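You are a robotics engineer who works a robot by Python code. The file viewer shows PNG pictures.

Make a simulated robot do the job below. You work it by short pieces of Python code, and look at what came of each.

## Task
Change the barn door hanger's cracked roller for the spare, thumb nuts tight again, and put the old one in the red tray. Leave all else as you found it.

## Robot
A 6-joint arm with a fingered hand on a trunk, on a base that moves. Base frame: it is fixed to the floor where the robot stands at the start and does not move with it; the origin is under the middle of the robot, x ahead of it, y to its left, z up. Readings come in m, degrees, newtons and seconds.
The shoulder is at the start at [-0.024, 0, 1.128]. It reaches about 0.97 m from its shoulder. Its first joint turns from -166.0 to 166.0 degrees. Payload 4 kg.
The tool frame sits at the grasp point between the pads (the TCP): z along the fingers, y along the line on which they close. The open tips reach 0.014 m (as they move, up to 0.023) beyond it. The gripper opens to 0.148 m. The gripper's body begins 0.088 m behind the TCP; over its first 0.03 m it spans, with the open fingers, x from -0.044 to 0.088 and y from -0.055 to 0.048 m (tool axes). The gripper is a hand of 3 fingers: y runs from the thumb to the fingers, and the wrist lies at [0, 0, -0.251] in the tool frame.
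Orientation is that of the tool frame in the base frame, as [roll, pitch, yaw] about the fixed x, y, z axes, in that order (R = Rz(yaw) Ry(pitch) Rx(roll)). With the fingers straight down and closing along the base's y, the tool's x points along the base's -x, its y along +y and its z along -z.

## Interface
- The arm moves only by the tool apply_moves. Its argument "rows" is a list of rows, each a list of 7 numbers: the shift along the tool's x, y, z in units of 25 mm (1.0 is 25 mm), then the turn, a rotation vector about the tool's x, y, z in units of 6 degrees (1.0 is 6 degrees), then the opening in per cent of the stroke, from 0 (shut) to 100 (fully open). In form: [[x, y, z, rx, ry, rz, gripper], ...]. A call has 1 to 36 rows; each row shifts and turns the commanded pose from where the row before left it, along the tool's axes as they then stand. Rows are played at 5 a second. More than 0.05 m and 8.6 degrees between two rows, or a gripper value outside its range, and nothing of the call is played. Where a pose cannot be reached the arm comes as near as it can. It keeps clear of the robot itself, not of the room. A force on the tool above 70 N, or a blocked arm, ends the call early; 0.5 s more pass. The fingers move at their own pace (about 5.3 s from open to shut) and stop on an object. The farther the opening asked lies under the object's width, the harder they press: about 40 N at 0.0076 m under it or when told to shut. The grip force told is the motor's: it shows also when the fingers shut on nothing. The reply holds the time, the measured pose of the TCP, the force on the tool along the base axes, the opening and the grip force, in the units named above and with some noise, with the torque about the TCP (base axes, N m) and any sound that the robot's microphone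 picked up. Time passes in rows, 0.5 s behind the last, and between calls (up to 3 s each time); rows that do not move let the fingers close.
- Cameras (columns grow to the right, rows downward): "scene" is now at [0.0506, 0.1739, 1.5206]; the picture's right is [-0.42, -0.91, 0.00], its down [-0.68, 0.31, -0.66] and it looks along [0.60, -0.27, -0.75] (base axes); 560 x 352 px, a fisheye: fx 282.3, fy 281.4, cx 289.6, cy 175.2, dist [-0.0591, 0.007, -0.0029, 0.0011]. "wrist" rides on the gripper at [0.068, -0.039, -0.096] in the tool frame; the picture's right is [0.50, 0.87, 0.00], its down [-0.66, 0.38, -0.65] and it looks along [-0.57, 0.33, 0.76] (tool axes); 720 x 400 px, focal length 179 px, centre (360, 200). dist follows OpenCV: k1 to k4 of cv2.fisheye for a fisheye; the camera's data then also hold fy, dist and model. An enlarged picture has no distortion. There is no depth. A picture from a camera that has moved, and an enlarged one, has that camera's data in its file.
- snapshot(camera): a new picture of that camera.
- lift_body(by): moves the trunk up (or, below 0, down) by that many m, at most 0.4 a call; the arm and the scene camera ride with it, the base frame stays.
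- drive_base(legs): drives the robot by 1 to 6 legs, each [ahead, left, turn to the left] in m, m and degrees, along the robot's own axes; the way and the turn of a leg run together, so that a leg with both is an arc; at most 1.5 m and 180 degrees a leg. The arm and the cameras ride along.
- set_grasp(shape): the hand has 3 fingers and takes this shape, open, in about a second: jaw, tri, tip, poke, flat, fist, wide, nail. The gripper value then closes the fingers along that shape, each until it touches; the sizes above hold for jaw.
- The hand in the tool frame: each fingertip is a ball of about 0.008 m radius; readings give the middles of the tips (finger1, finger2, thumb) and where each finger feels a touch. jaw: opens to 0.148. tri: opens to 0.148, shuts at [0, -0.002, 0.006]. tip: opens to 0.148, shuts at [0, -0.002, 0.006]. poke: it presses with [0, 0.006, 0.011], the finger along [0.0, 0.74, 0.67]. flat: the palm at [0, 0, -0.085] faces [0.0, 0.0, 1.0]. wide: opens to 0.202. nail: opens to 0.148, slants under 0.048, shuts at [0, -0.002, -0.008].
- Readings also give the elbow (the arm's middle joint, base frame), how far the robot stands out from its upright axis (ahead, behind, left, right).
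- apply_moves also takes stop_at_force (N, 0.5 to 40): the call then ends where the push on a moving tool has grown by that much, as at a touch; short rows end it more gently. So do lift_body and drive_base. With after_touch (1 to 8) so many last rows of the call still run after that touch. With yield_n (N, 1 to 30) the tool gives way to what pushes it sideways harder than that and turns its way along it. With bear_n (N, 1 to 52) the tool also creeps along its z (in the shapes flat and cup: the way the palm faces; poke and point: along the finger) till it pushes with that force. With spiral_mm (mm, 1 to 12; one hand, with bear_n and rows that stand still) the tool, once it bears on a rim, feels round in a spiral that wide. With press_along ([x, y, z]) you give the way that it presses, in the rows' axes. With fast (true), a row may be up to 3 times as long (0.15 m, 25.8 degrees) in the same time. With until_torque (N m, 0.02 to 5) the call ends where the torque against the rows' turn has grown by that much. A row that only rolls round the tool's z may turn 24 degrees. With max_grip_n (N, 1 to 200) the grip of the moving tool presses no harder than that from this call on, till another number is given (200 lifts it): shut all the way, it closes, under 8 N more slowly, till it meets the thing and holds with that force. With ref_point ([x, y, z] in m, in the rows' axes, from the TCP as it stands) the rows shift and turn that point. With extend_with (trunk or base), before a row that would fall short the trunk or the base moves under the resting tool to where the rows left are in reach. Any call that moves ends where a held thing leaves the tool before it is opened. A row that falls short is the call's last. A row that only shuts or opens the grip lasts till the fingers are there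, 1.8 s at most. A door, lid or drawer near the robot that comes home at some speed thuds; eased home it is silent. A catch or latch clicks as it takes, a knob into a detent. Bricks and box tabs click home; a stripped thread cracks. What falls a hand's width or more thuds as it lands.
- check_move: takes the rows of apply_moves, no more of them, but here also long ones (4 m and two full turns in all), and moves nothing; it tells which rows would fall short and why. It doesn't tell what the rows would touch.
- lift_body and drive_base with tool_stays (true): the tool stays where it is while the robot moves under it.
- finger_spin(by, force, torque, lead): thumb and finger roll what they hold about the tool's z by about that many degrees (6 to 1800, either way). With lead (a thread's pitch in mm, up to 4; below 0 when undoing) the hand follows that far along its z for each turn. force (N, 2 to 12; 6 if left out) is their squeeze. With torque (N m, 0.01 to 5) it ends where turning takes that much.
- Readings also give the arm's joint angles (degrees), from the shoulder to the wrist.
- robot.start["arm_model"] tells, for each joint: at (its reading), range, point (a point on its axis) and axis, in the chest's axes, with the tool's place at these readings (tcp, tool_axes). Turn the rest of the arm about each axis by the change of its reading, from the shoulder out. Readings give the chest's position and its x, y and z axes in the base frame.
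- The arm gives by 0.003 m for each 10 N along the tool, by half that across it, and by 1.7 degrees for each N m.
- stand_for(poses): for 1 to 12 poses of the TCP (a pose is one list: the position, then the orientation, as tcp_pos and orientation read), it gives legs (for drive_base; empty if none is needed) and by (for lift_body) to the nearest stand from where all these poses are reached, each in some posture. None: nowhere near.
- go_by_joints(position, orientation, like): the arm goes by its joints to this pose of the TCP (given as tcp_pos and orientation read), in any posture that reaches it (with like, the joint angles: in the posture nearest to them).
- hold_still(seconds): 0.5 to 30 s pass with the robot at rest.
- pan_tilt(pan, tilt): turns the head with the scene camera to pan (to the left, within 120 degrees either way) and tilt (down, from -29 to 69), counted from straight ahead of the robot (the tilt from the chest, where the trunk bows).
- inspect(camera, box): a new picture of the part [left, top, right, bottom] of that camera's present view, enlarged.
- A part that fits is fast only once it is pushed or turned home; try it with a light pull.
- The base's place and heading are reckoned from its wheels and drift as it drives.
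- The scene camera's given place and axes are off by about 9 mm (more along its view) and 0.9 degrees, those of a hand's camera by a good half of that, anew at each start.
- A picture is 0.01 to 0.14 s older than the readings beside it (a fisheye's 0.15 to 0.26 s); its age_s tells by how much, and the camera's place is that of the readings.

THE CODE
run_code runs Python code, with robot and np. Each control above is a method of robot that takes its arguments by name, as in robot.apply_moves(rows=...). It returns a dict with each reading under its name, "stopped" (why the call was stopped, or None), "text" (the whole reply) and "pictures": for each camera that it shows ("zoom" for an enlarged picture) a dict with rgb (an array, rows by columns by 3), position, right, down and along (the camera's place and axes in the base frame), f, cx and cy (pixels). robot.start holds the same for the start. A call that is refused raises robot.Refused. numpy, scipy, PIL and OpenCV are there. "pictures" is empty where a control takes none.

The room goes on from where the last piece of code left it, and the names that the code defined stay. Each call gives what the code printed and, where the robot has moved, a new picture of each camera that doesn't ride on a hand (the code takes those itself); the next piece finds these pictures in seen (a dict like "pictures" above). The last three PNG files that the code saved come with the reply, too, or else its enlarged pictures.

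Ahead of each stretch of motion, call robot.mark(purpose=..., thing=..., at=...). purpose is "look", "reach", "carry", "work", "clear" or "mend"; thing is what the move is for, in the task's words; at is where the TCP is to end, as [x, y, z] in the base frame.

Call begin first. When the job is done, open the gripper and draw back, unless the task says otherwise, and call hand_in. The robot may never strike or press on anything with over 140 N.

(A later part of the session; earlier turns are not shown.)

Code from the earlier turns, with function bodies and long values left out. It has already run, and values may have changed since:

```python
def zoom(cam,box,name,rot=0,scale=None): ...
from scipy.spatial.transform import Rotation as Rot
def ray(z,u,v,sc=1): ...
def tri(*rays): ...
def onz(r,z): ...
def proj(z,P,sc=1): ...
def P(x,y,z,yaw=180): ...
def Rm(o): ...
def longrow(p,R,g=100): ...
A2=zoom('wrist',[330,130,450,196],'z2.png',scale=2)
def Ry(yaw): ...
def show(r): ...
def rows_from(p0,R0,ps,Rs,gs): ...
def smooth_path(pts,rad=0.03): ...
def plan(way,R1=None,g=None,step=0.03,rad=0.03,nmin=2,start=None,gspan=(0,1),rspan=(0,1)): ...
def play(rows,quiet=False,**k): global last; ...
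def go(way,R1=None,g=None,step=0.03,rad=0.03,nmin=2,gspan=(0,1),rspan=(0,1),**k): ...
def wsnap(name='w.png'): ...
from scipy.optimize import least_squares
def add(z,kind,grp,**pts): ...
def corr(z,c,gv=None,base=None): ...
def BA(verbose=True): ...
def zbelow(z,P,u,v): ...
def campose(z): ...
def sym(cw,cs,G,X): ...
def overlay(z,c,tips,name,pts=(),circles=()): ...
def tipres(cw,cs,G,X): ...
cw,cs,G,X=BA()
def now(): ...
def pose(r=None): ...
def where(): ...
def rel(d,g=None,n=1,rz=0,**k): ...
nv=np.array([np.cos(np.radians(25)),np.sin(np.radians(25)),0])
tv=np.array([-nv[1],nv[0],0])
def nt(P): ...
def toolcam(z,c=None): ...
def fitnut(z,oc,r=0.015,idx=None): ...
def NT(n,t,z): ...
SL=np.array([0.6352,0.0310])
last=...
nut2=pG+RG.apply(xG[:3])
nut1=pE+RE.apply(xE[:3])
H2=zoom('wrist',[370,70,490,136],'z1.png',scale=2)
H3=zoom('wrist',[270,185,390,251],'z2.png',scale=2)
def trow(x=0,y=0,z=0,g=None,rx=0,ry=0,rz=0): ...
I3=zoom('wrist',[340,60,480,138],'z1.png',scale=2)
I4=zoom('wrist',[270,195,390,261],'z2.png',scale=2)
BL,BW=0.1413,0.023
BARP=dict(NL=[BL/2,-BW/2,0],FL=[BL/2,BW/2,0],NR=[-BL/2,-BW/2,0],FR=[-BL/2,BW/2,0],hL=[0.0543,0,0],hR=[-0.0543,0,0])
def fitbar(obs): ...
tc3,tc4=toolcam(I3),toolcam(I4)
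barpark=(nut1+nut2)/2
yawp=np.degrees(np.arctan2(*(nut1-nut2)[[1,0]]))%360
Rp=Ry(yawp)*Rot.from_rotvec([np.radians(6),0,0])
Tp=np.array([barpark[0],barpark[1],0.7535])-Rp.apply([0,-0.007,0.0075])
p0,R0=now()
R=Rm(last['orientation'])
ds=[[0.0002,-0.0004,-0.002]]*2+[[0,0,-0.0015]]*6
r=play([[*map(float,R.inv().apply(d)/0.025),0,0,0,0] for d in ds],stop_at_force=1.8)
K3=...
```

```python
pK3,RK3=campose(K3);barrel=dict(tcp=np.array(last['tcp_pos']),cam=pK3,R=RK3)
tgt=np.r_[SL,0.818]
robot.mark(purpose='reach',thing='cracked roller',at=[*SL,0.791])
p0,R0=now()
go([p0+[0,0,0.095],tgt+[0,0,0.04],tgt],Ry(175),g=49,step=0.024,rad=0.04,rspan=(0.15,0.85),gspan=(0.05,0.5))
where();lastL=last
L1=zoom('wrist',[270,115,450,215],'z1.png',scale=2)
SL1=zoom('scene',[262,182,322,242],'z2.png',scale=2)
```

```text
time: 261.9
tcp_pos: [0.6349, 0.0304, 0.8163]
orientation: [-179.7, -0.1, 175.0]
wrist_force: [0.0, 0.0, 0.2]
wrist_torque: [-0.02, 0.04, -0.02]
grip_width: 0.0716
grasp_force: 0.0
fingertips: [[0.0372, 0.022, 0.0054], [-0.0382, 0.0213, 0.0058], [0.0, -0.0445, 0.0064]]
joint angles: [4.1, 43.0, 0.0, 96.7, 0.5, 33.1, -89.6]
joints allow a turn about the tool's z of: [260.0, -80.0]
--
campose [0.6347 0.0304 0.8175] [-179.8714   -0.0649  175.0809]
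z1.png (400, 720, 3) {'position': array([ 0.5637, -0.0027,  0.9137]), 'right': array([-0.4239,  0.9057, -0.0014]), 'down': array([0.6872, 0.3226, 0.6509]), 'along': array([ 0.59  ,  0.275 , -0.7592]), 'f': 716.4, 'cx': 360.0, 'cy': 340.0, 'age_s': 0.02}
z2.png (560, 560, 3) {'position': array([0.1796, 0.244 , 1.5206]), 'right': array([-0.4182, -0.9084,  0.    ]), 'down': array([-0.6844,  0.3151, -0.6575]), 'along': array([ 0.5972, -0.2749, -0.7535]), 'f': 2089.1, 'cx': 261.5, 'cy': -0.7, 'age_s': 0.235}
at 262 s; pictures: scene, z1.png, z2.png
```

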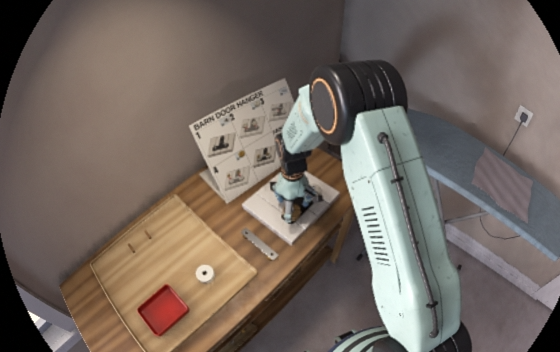

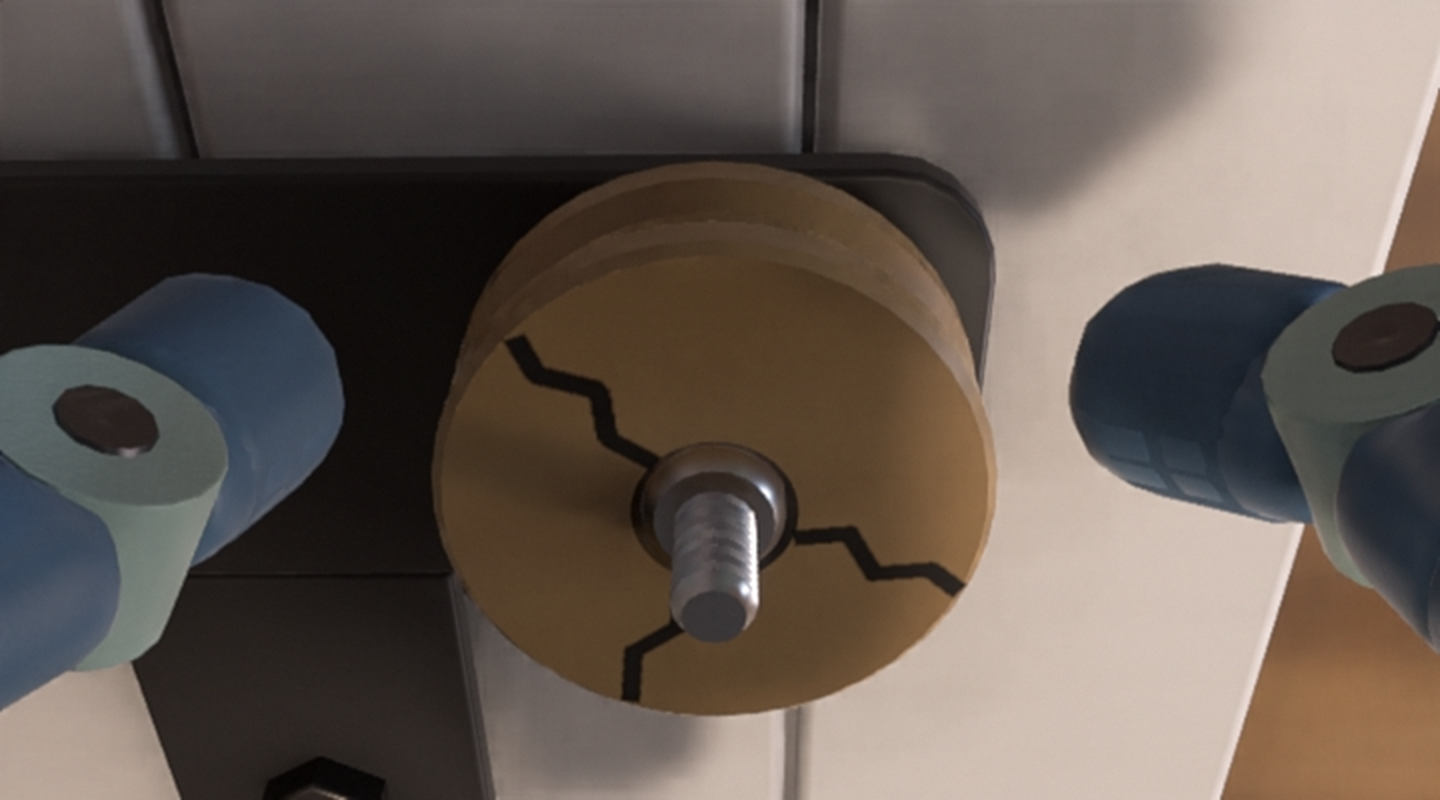

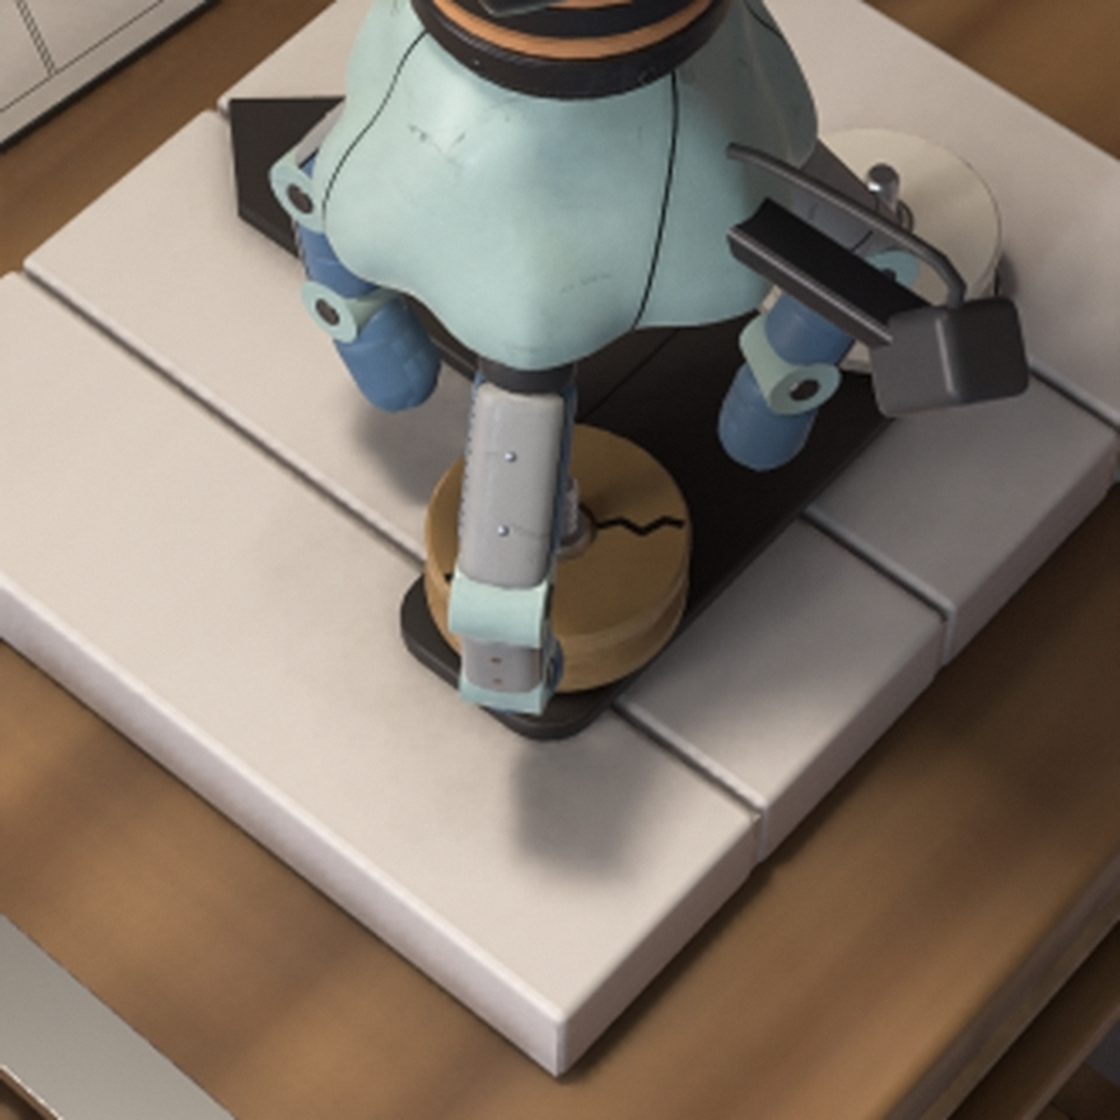

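```python
def circ(z,pts,zz,cam=None):
    tc=cam or toolcam(z);P=np.array([onz(ray(tc,u,v,2),zz)[:2] for u,v in pts])
    A=np.c_[2*P,np.ones(len(P))];so=np.linalg.lstsq(A,(P**2).sum(1),rcond=None)[0]
    r=np.sqrt(so[2]+so[0]**2+so[1]**2);return so[:2],round(r,4),(np.linalg.norm(P-so[:2],axis=1)-r).std().round(5)
top=[(715,254),(441,485),(988,480),(715,714),(505,340),(560,677),(870,672)]
for zz in (0.019,0.021,0.023): print(zz,circ(L1,top,zz))
tc=toolcam(L1)
for zz in (0.003,0.004,0.005,0.006): print('stud',onz(ray(tc,713,616,2),zz))
for zz in (0.018,0.019,0.020): print('shoulder',circ(L1,[(715,471),(654,515),(776,513)],zz))
c=circ(L1,top,0.021)[0];e=np.r_[c+0.0272*np.array([.866,-.5]),0]
for v in (240,222,180,161): print(v,zbelow(tc,e,715,v))
```

```text
0.019 (array([ 0.0011, -0.0001]), np.float64(0.0263), np.float64(0.00017))
0.021 (array([-0.0001,  0.0005]), np.float64(0.0268), np.float64(0.00017))
0.023 (array([-0.0013,  0.0012]), np.float64(0.0272), np.float64(0.00017))
stud [ 0.001  -0.0002  0.003 ]
stud [0.0004 0.0002 0.004 ]
stud [-0.0003  0.0006  0.005 ]
stud [-0.001  0.001  0.006]
shoulder (array([0.0007, 0.0002]), np.float64(0.006), np.float64(0.0))
shoulder (array([0.0001, 0.0006]), np.float64(0.006), np.float64(0.0))
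shoulder (array([-0.0005,  0.0009]), np.float64(0.0061), np.float64(0.0))
240 (array([ 0.0236, -0.0129,  0.0233]), [0.0002, 0.0002])
222 (array([ 0.0236, -0.0129,  0.0271]), [0.0002, 0.0002])
180 (array([ 0.0236, -0.0129,  0.0368]), [0.0002, 0.0002])
161 (array([ 0.0236, -0.0129,  0.0415]), [0.0002, 0.0002])
at 262 s; pictures: none, as the robot has not moved
```

```python
r=play([trow(-.0001,.0004,.006,rx=-0.15),trow(0,0,.008),trow(0,0,.007),trow(0,0,.005)],stop_at_force=4)
where()
L2=zoom('wrist',[270,135,450,235],'z1.png',scale=2)
if not r['stopped']:
    r=play([trow(g=0),trow(g=0),trow(g=0)],max_grip_n=12)
    pL3,RL3=where();lastL3=last
    L3=zoom('wrist',[270,135,450,235],'z2.png',scale=2)
    L3w=zoom('wrist',[180,70,540,270],'z3.png',scale=2)
```

```text
time: 263.3
tcp_pos: [0.6347, 0.03, 0.7932]
orientation: [179.8, 0.0, 175.1]
wrist_force: [-0.9, -0.3, -0.4]
wrist_torque: [0.0, 0.05, -0.04]
grip_width: 0.0716
grasp_force: 0.1
fingertips: [[0.0372, 0.022, 0.0054], [-0.0382, 0.0213, 0.0058], [0.0, -0.0445, 0.0064]]
joint angles: [4.3, 45.9, 0.0, 96.1, 1.5, 30.6, -90.7]
joints allow a turn about the tool's z of: [260.0, -80.0]
--
campose [0.6355 0.0307 0.7915] [179.7208   0.0283 175.0816]
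z1.png (400, 720, 3) {'position': array([ 0.5643, -0.0031,  0.8873]), 'right': array([-0.4239,  0.9057,  0.004 ]), 'down': array([0.6857, 0.3181, 0.6547]), 'along': array([ 0.5916,  0.2802, -0.7559]), 'f': 716.4, 'cx': 360.0, 'cy': 260.0, 'age_s': 0.043}
time: 265.1
tcp_pos: [0.6344, 0.0298, 0.7931]
orientation: [179.8, 0.0, 175.1]
wrist_force: [-0.5, -0.9, 0.2]
mean force: [-0.03, -0.3, 0.31]
wrist_torque: [-0.04, 0.04, 0.03]
grip_width: 0.0509
grasp_force: 12.3
fingertips: [[0.0291, 0.0161, 0.0048], [-0.0279, 0.0156, 0.005], [0.0003, -0.0319, 0.004]]
touch: [[0.0237, 0.0142, 0.0048], [-0.0242, 0.0141, 0.005], [-0.0014, -0.027, 0.0051]]
joint angles: [4.3, 45.9, 0.0, 96.2, 1.5, 30.5, -90.6]
joints allow a turn about the tool's z of: [260.0, -80.0]
--
campose [0.6352 0.0306 0.7914] [179.7322   0.0172 175.0733]
z2.png (400, 720, 3) {'position': array([ 0.564 , -0.0032,  0.8872]), 'right': array([-0.4238,  0.9058,  0.0039]), 'down': array([0.6859, 0.3181, 0.6545]), 'along': array([ 0.5915,  0.28  , -0.7561]), 'f': 716.4, 'cx': 360.0, 'cy': 260.0, 'age_s': 0.026}
z3.png (400, 720, 3) {'position': array([ 0.564 , -0.0032,  0.8872]), 'right': array([-0.4238,  0.9058,  0.0039]), 'down': array([0.6859, 0.3181, 0.6545]), 'along': array([ 0.5915,  0.28  , -0.7561]), 'f': 358.2, 'cx': 360.0, 'cy': 260.0, 'age_s': 0.026}
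at 265 s; pictures: scene, z1.png, z2.png, z3.png
```

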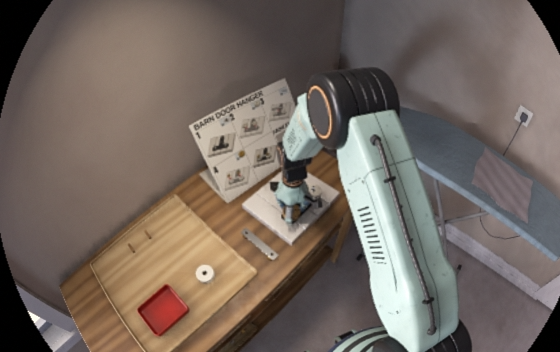

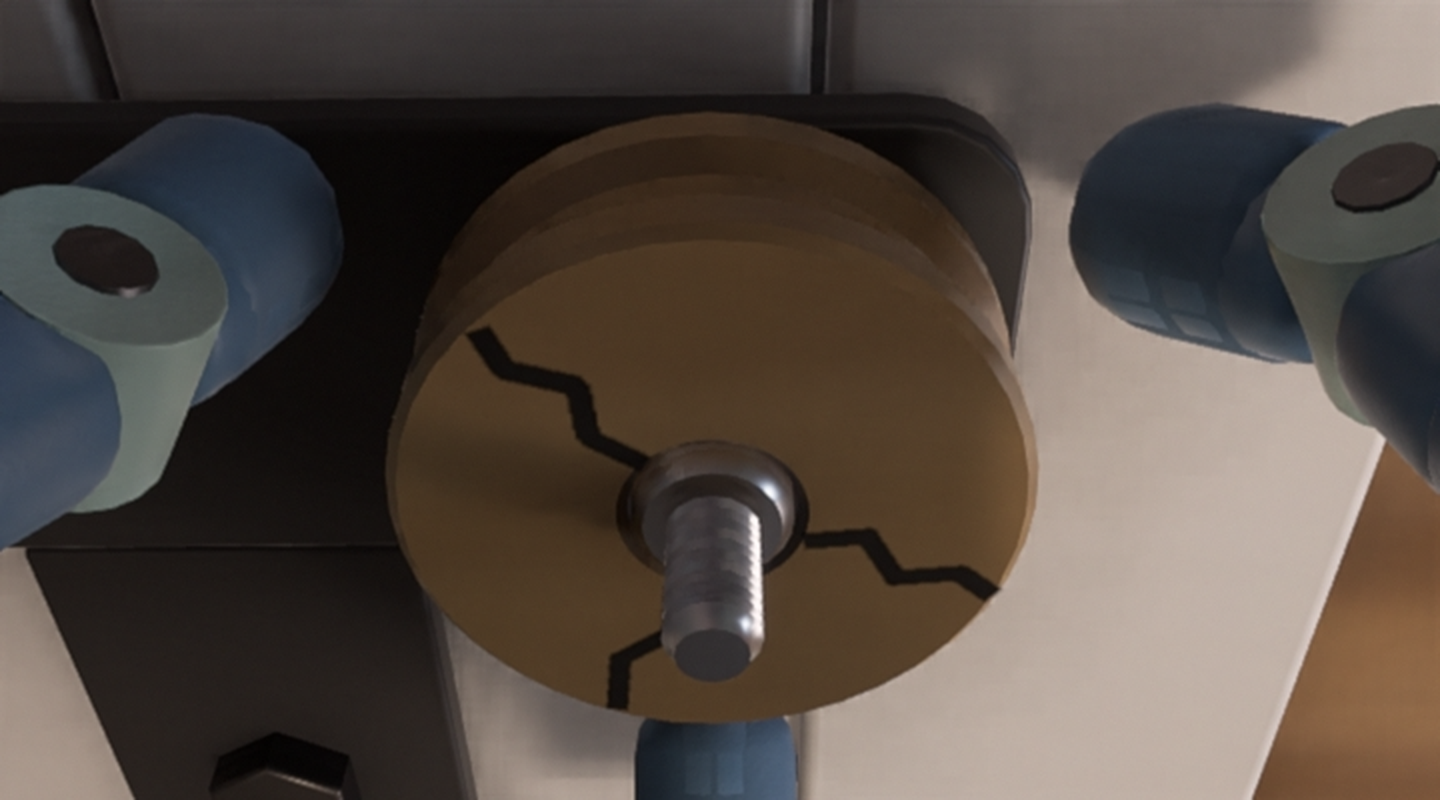

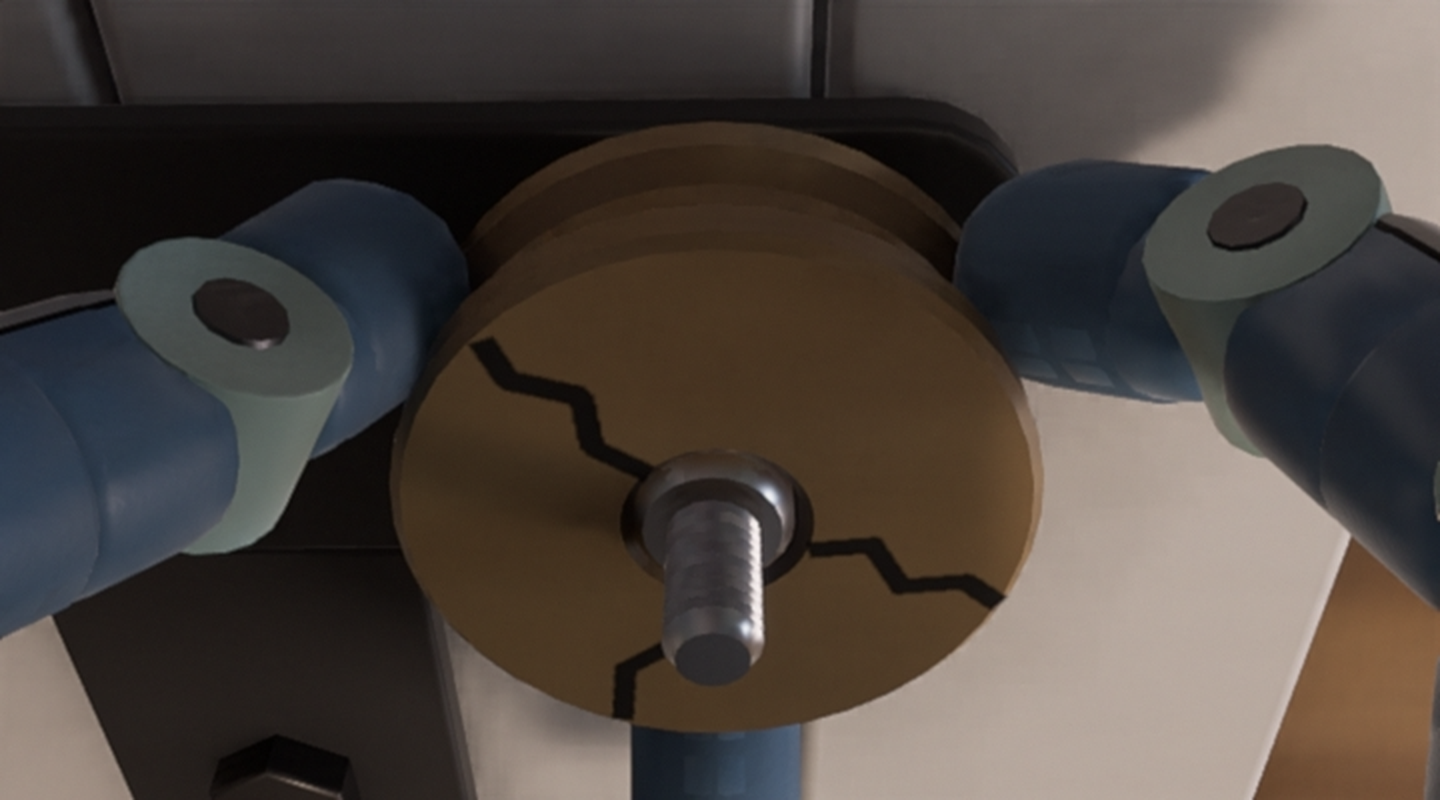

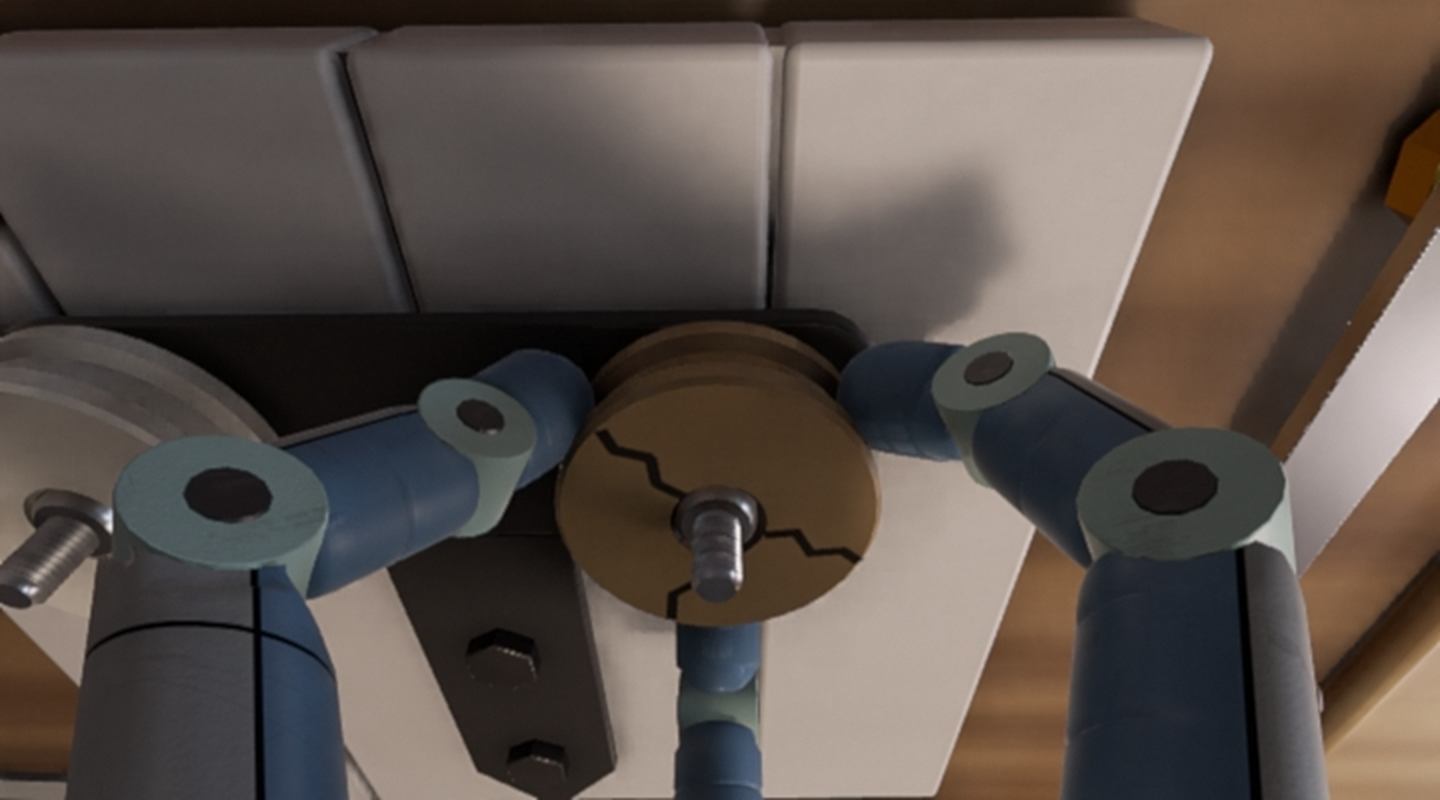

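```python
tray=np.array([0.460,0.508,0.765])
robot.mark(purpose='carry',thing='cracked roller',at=tray.tolist())
r=play([trow(z=-.003)]+[trow(z=-.005)]*8+[trow(z=-.003)],stop_at_force=8)
where();lastM=last
M1=zoom('wrist',[180,60,540,260],'z1.png',scale=2)
M1z=zoom('wrist',[270,135,450,235],'m1z.png',scale=2)
if not r['stopped']:
    p0,R0=now()
    go([p0+[0,0,0.012],tray+[0,0,0.08],tray+[0,0,0.04]],Ry(175),step=0.036,rad=0.04)
    where()
    M2=zoom('wrist',[210,90,510,256],'z2.png',scale=2)
    SM=zoom('scene',[120,260,210,350],'z3.png',scale=2)
```

```text
time: 267.4
tcp_pos: [0.6344, 0.0309, 0.8379]
orientation: [179.8, 0.0, 175.1]
wrist_force: [-0.4, 0.0, 0.3]
wrist_torque: [0.01, 0.0, 0.03]
grip_width: 0.0508
grasp_force: 11.9
fingertips: [[0.0291, 0.0161, 0.0048], [-0.0279, 0.0156, 0.005], [-0.0001, -0.0316, 0.0062]]
touch: [[0.0244, 0.0134, 0.005], [-0.0242, 0.0146, 0.0042], [-0.001, -0.0276, 0.006]]
joint angles: [4.2, 40.5, 0.0, 97.3, 1.3, 34.7, -90.4]
joints allow a turn about the tool's z of: [260.0, -80.0]
--
campose [0.6342 0.0313 0.8374] [179.7071   0.0968 175.0303]
z1.png (400, 720, 3) {'position': array([ 0.5628, -0.0024,  0.9331]), 'right': array([-0.4231,  0.9061,  0.0036]), 'down': array([0.6852, 0.3174, 0.6555]), 'along': array([ 0.5928,  0.2798, -0.7551]), 'f': 358.2, 'cx': 360.0, 'cy': 280.0, 'age_s': 0.043}
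m1z.png (400, 720, 3) {'position': array([ 0.5628, -0.0024,  0.9331]), 'right': array([-0.4231,  0.9061,  0.0036]), 'down': array([0.6852, 0.3174, 0.6555]), 'along': array([ 0.5928,  0.2798, -0.7551]), 'f': 716.4, 'cx': 360.0, 'cy': 260.0, 'age_s': 0.043}
time: 271.8
tcp_pos: [0.4591, 0.5078, 0.8043]
orientation: [-179.8, -0.4, 175.1]
wrist_force: [0.1, 1.0, -0.4]
wrist_torque: [0.01, -0.01, 0.0]
grip_width: 0.0509
grasp_force: 11.6
fingertips: [[0.0287, 0.0172, 0.005], [-0.0279, 0.0156, 0.005], [-0.0001, -0.0316, 0.0062]]
touch: [[0.024, 0.0151, 0.0052], [-0.0241, 0.0139, 0.0048], [-0.0009, -0.0274, 0.0062]]
joint angles: [-50.5, 50.5, 0.0, 88.6, -9.3, 36.9, -27.4]
joints allow a turn about the tool's z of: [200.0, -140.0]
--
campose [0.4584 0.5078 0.8027] [-179.8625   -0.2864  175.084 ]
z2.png (400, 720, 3) {'position': array([0.3878, 0.4747, 0.8991]), 'right': array([-0.4239,  0.9057,  0.0005]), 'down': array([0.6896, 0.3226, 0.6483]), 'along': array([ 0.587 ,  0.2751, -0.7614]), 'f': 429.9, 'cx': 360.0, 'cy': 264.8, 'age_s': 0.019}
z3.png (560, 560, 3) {'position': array([0.1798, 0.2442, 1.5205]), 'right': array([-0.4182, -0.9084,  0.0002]), 'down': array([-0.6845,  0.315 , -0.6575]), 'along': array([ 0.5972, -0.275 , -0.7535]), 'f': 947.2, 'cx': 842.1, 'cy': -306.7, 'age_s': 0.233}
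at 272 s; pictures: scene, m1z.png, z2.png, z3.png
```

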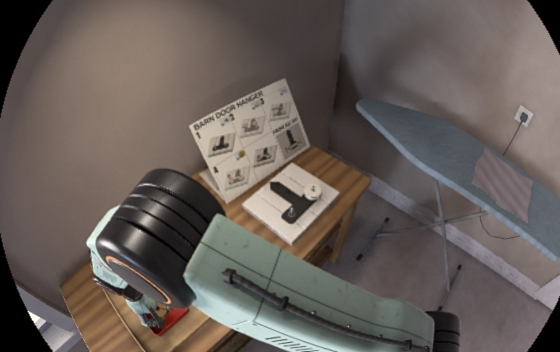

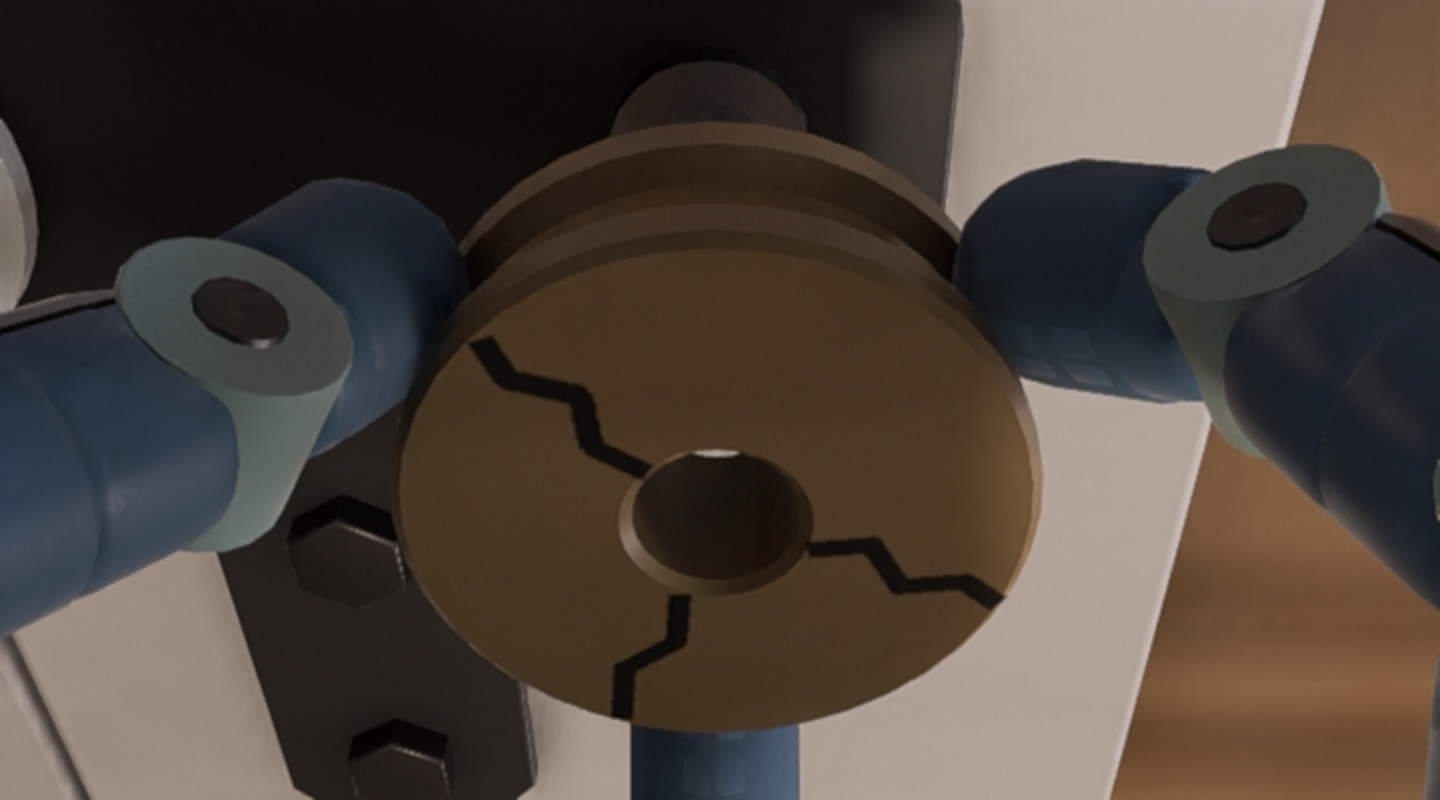

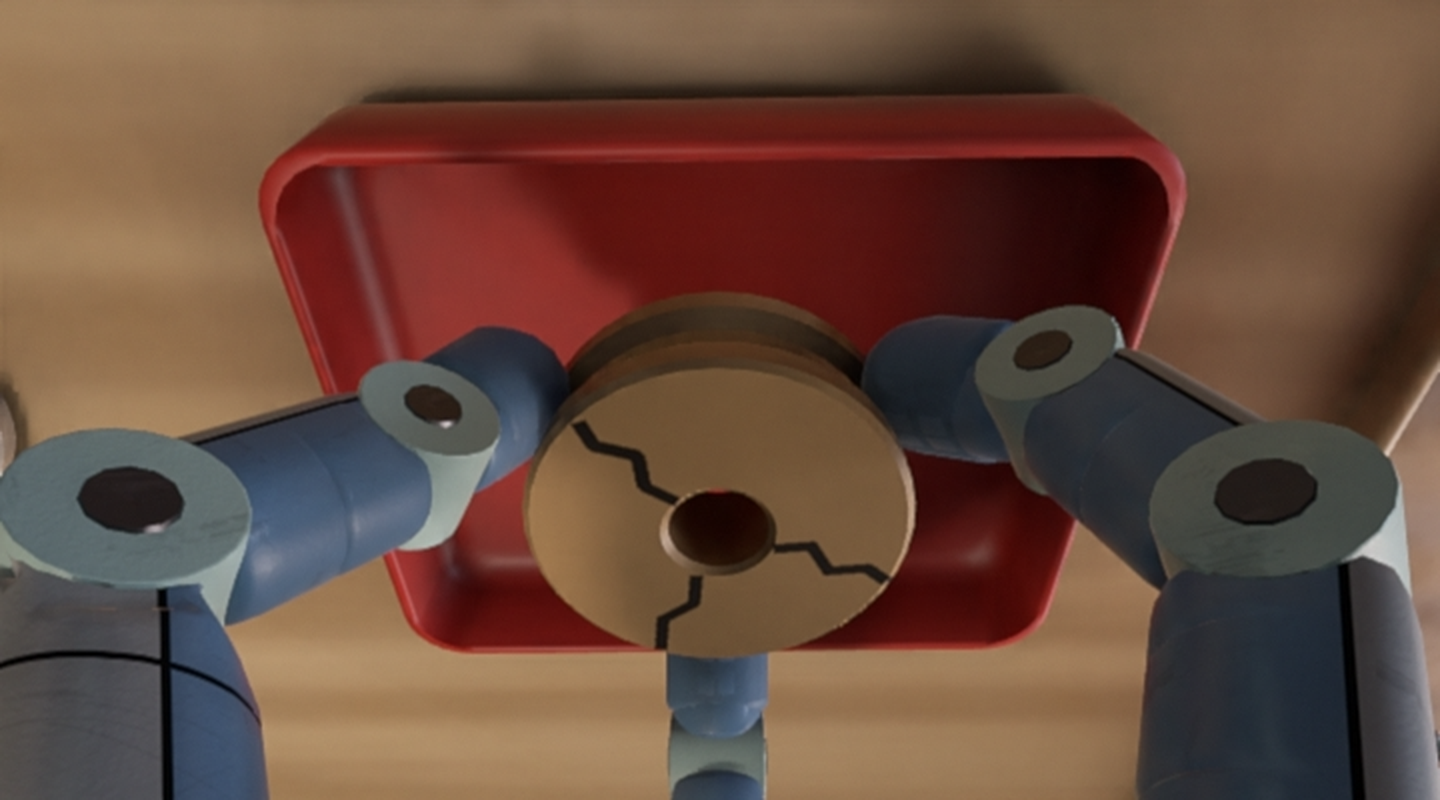

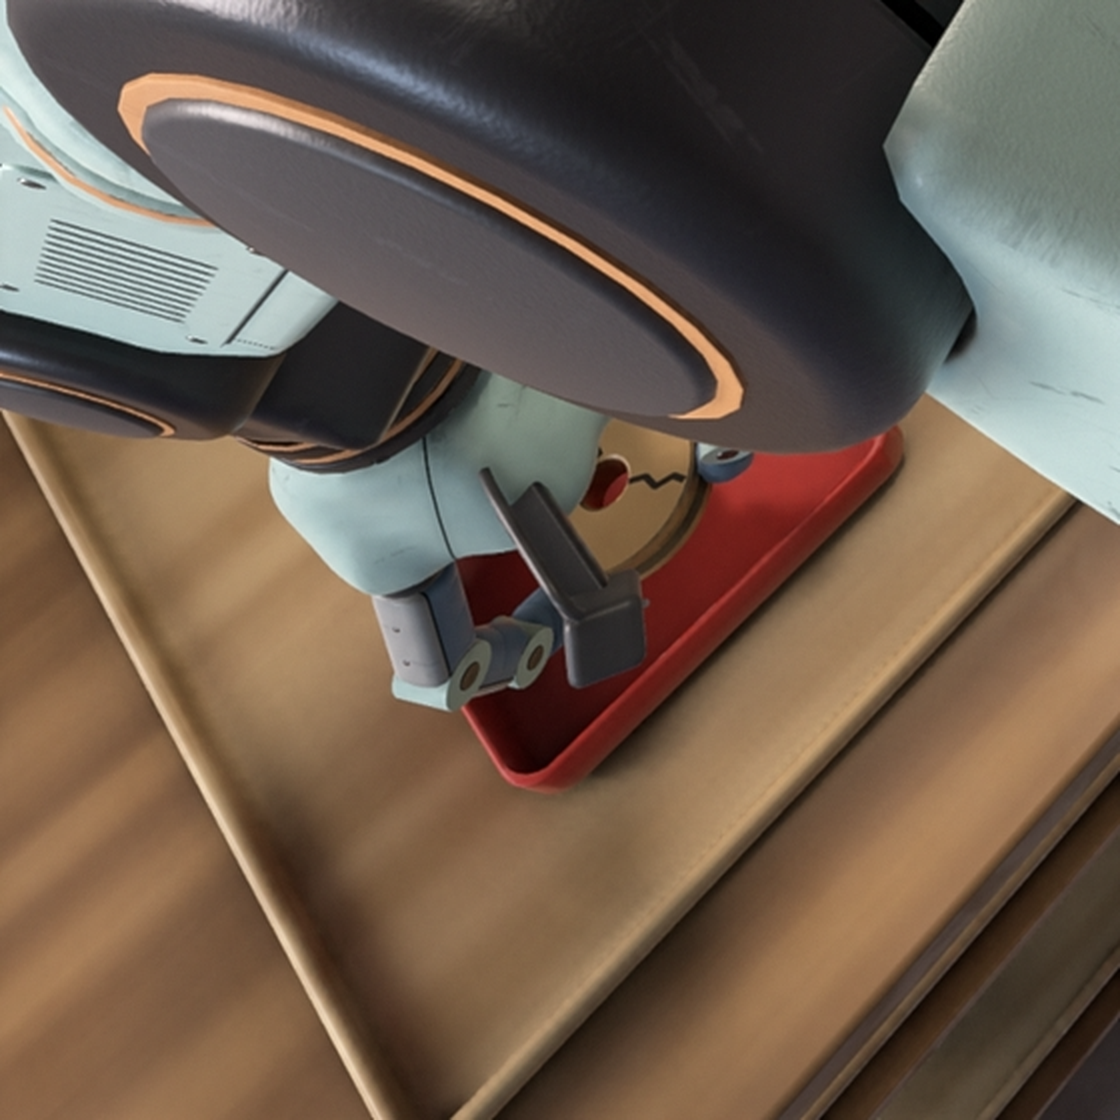

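```python
cM=corr(M2,cw);pM,_=campose(M2)
for p in [(720,161),(720,646),(300,290),(1145,280)]:
    q=onz(ray(cM,*p,2),0.774)-pM;print(round(q@nv,4),round(q@tv,4))
SM2=zoom('scene',[268,172,328,232],'z1.png',scale=2)
M3=zoom('wrist',[130,140,250,206],'z2.png',scale=2)
```

```text
-0.04 0.0014
0.0617 0.0005
-0.0213 -0.064
-0.0216 0.0669
z1.png (560, 560, 3) {'position': array([0.1798, 0.2442, 1.5205]), 'right': array([-0.4182, -0.9084,  0.0002]), 'down': array([-0.6845,  0.315 , -0.6575]), 'along': array([ 0.5972, -0.275 , -0.7535]), 'f': 2089.1, 'cx': 215.7, 'cy': 76.2, 'age_s': 0.233}
z2.png (400, 720, 3) {'position': array([0.3878, 0.4747, 0.8991]), 'right': array([-0.4239,  0.9057,  0.0005]), 'down': array([0.6896, 0.3226, 0.6483]), 'along': array([ 0.587 ,  0.2751, -0.7614]), 'f': 1074.6, 'cx': 1380.0, 'cy': 362.0, 'age_s': 0.019}
at 272 s; pictures: z1.png, z2.png
```

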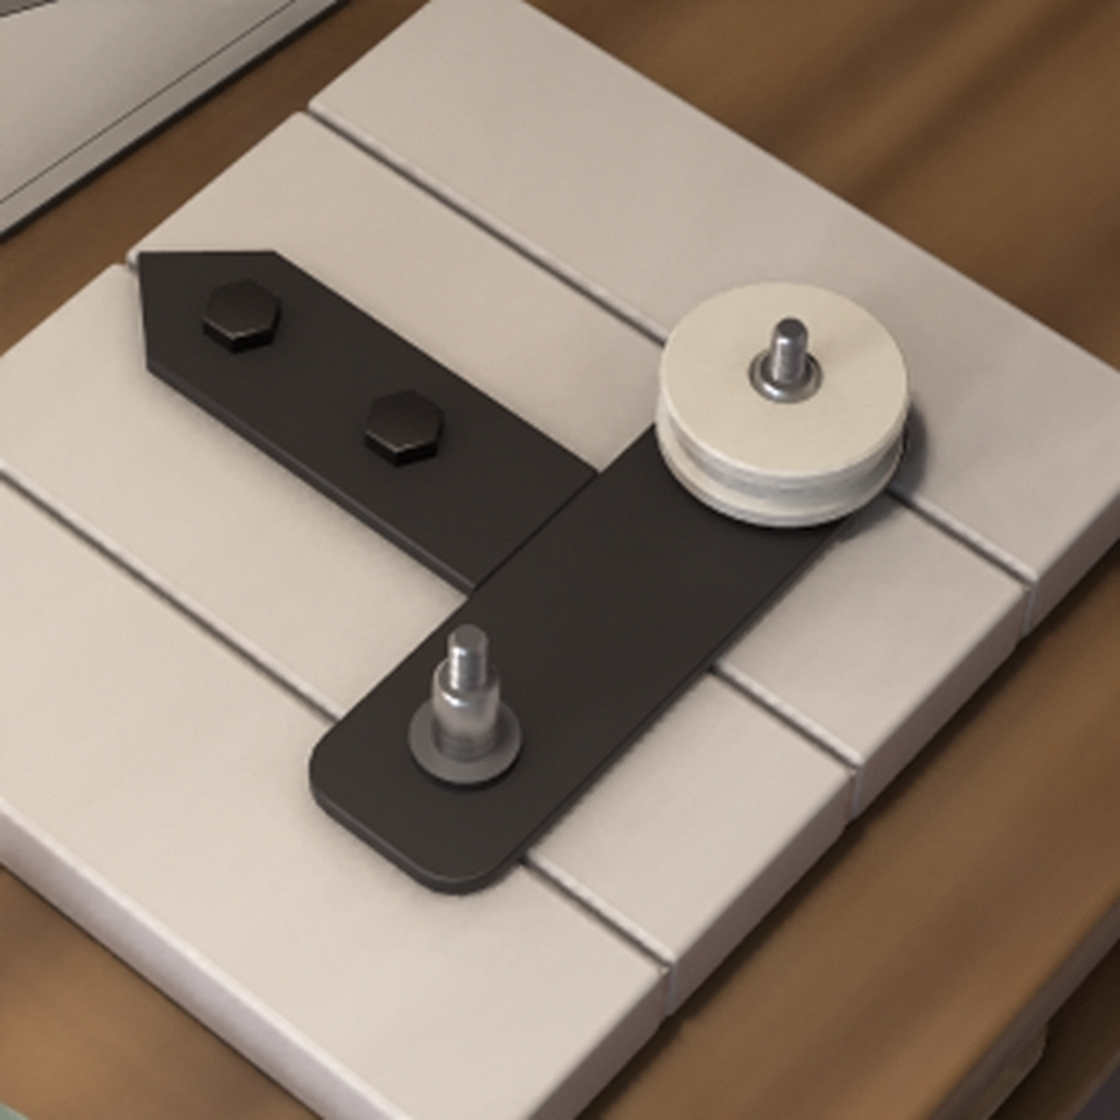

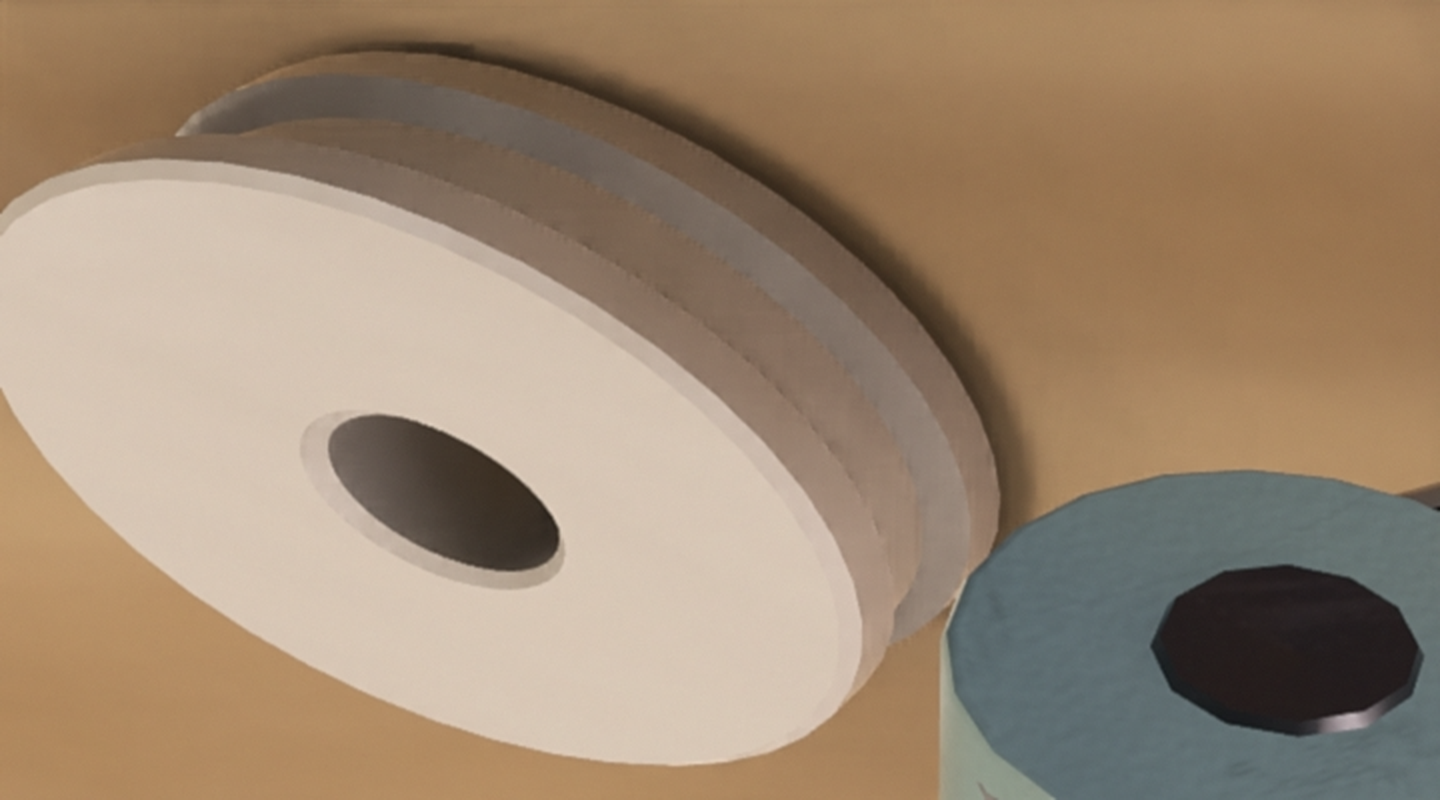

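```python
print('spare',tri(ray(corr(M3,cw),433,499,2),ray(corr(A2,cw),702,420,2)))
R=Rm(last['orientation'])
play([[*map(float,R.inv().apply(d)/0.025),0,0.015,0,0] for d in [0.0007*tv+[0,0,-0.008],0.0007*tv+[0,0,-0.011],[0,0,-0.008]]])
r=rel([0,0,-0.02],n=8,stop_at_force=2.2)
where()
N1=zoom('wrist',[210,90,510,256],'z1.png',scale=2)
if r['stopped'] and last['tcp_pos'][2]<0.770:
    robot.mark(purpose='clear',thing='cracked roller',at=(tray+[0,0,0.04]).tolist())
    play([trow(g=42)])
    N2=zoom('wrist',[210,90,510,256],'z2.png',scale=2)
```

```text
spare (array([0.5461, 0.3526, 0.7631]), [0.0006, 0.0006])
time: 272.9
tcp_pos: [0.4587, 0.5092, 0.7764]
orientation: [-179.8, -0.3, 175.1]
wrist_force: [0.5, 0.2, -0.7]
wrist_torque: [-0.01, -0.01, -0.03]
grip_width: 0.0509
grasp_force: 12.1
fingertips: [[0.0287, 0.0172, 0.005], [-0.0279, 0.0156, 0.005], [-0.0001, -0.0316, 0.0062]]
touch: [[0.0239, 0.0146, 0.0045], [-0.0241, 0.0138, 0.0049], [-0.0009, -0.0267, 0.0055]]
joint angles: [-50.3, 53.7, 0.0, 87.3, -9.7, 34.9, -27.0]
joints allow a turn about the tool's z of: [200.0, -140.0]
--
time: 274.8
tcp_pos: [0.4587, 0.5086, 0.7636]
orientation: [-179.9, -0.2, 175.1]
wrist_force: [-0.5, -0.2, 0.7]
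wrist_torque: [0.0, -0.03, 0.0]
grip_width: 0.0509
grasp_force: 12.2
fingertips: [[0.0287, 0.0172, 0.005], [-0.028, 0.0168, 0.0065], [-0.0001, -0.0316, 0.0062]]
touch: [[0.0238, 0.0145, 0.0056], [-0.0241, 0.0135, 0.0075], [-0.0007, -0.0272, 0.0065]]
joint angles: [-50.1, 55.1, 0.0, 87.0, -10.1, 33.7, -26.8]
joints allow a turn about the tool's z of: [200.0, -140.0]
stopped in row 7: the force on the tool changed by as much as was asked; the commanded pose now lies on the row's line, as far along as the tool got
--
campose [0.4591 0.5077 0.7632] [-179.9514   -0.1986  175.0164]
z1.png (400, 720, 3) {'position': array([0.3883, 0.4745, 0.8595]), 'right': array([-0.4229,  0.9062,  0.001 ]), 'down': array([0.689 , 0.3208, 0.6499]), 'along': array([ 0.5886,  0.2755, -0.76  ]), 'f': 429.9, 'cx': 360.0, 'cy': 264.8, 'age_s': 0.022}
time: 276.0
tcp_pos: [0.4586, 0.5086, 0.7636]
orientation: [-179.9, -0.3, 175.1]
wrist_force: [-1.2, 0.1, 2.4]
mean force: [-0.12, -0.03, 1.31]
wrist_torque: [0.0, -0.03, 0.0]
grip_width: 0.061
grasp_force: 0.2
fingertips: [[0.0331, 0.0191, 0.0066], [-0.0323, 0.0194, 0.0049], [0.0001, -0.0386, 0.0066]]
touch: [-, [-0.0321, 0.0182, 0.0149], -]
joint angles: [-50.1, 55.2, 0.0, 86.9, -10.0, 33.8, -26.9]
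joints allow a turn about the tool's z of: [200.0, -140.0]
--
z2.png (400, 720, 3) {'position': array([0.3883, 0.4745, 0.8595]), 'right': array([-0.423 ,  0.9061,  0.0011]), 'down': array([0.6895, 0.321 , 0.6493]), 'along': array([ 0.588 ,  0.2755, -0.7605]), 'f': 429.9, 'cx': 360.0, 'cy': 264.8, 'age_s': 0.038}
at 276 s; pictures: scene, z1.png, z2.png
```

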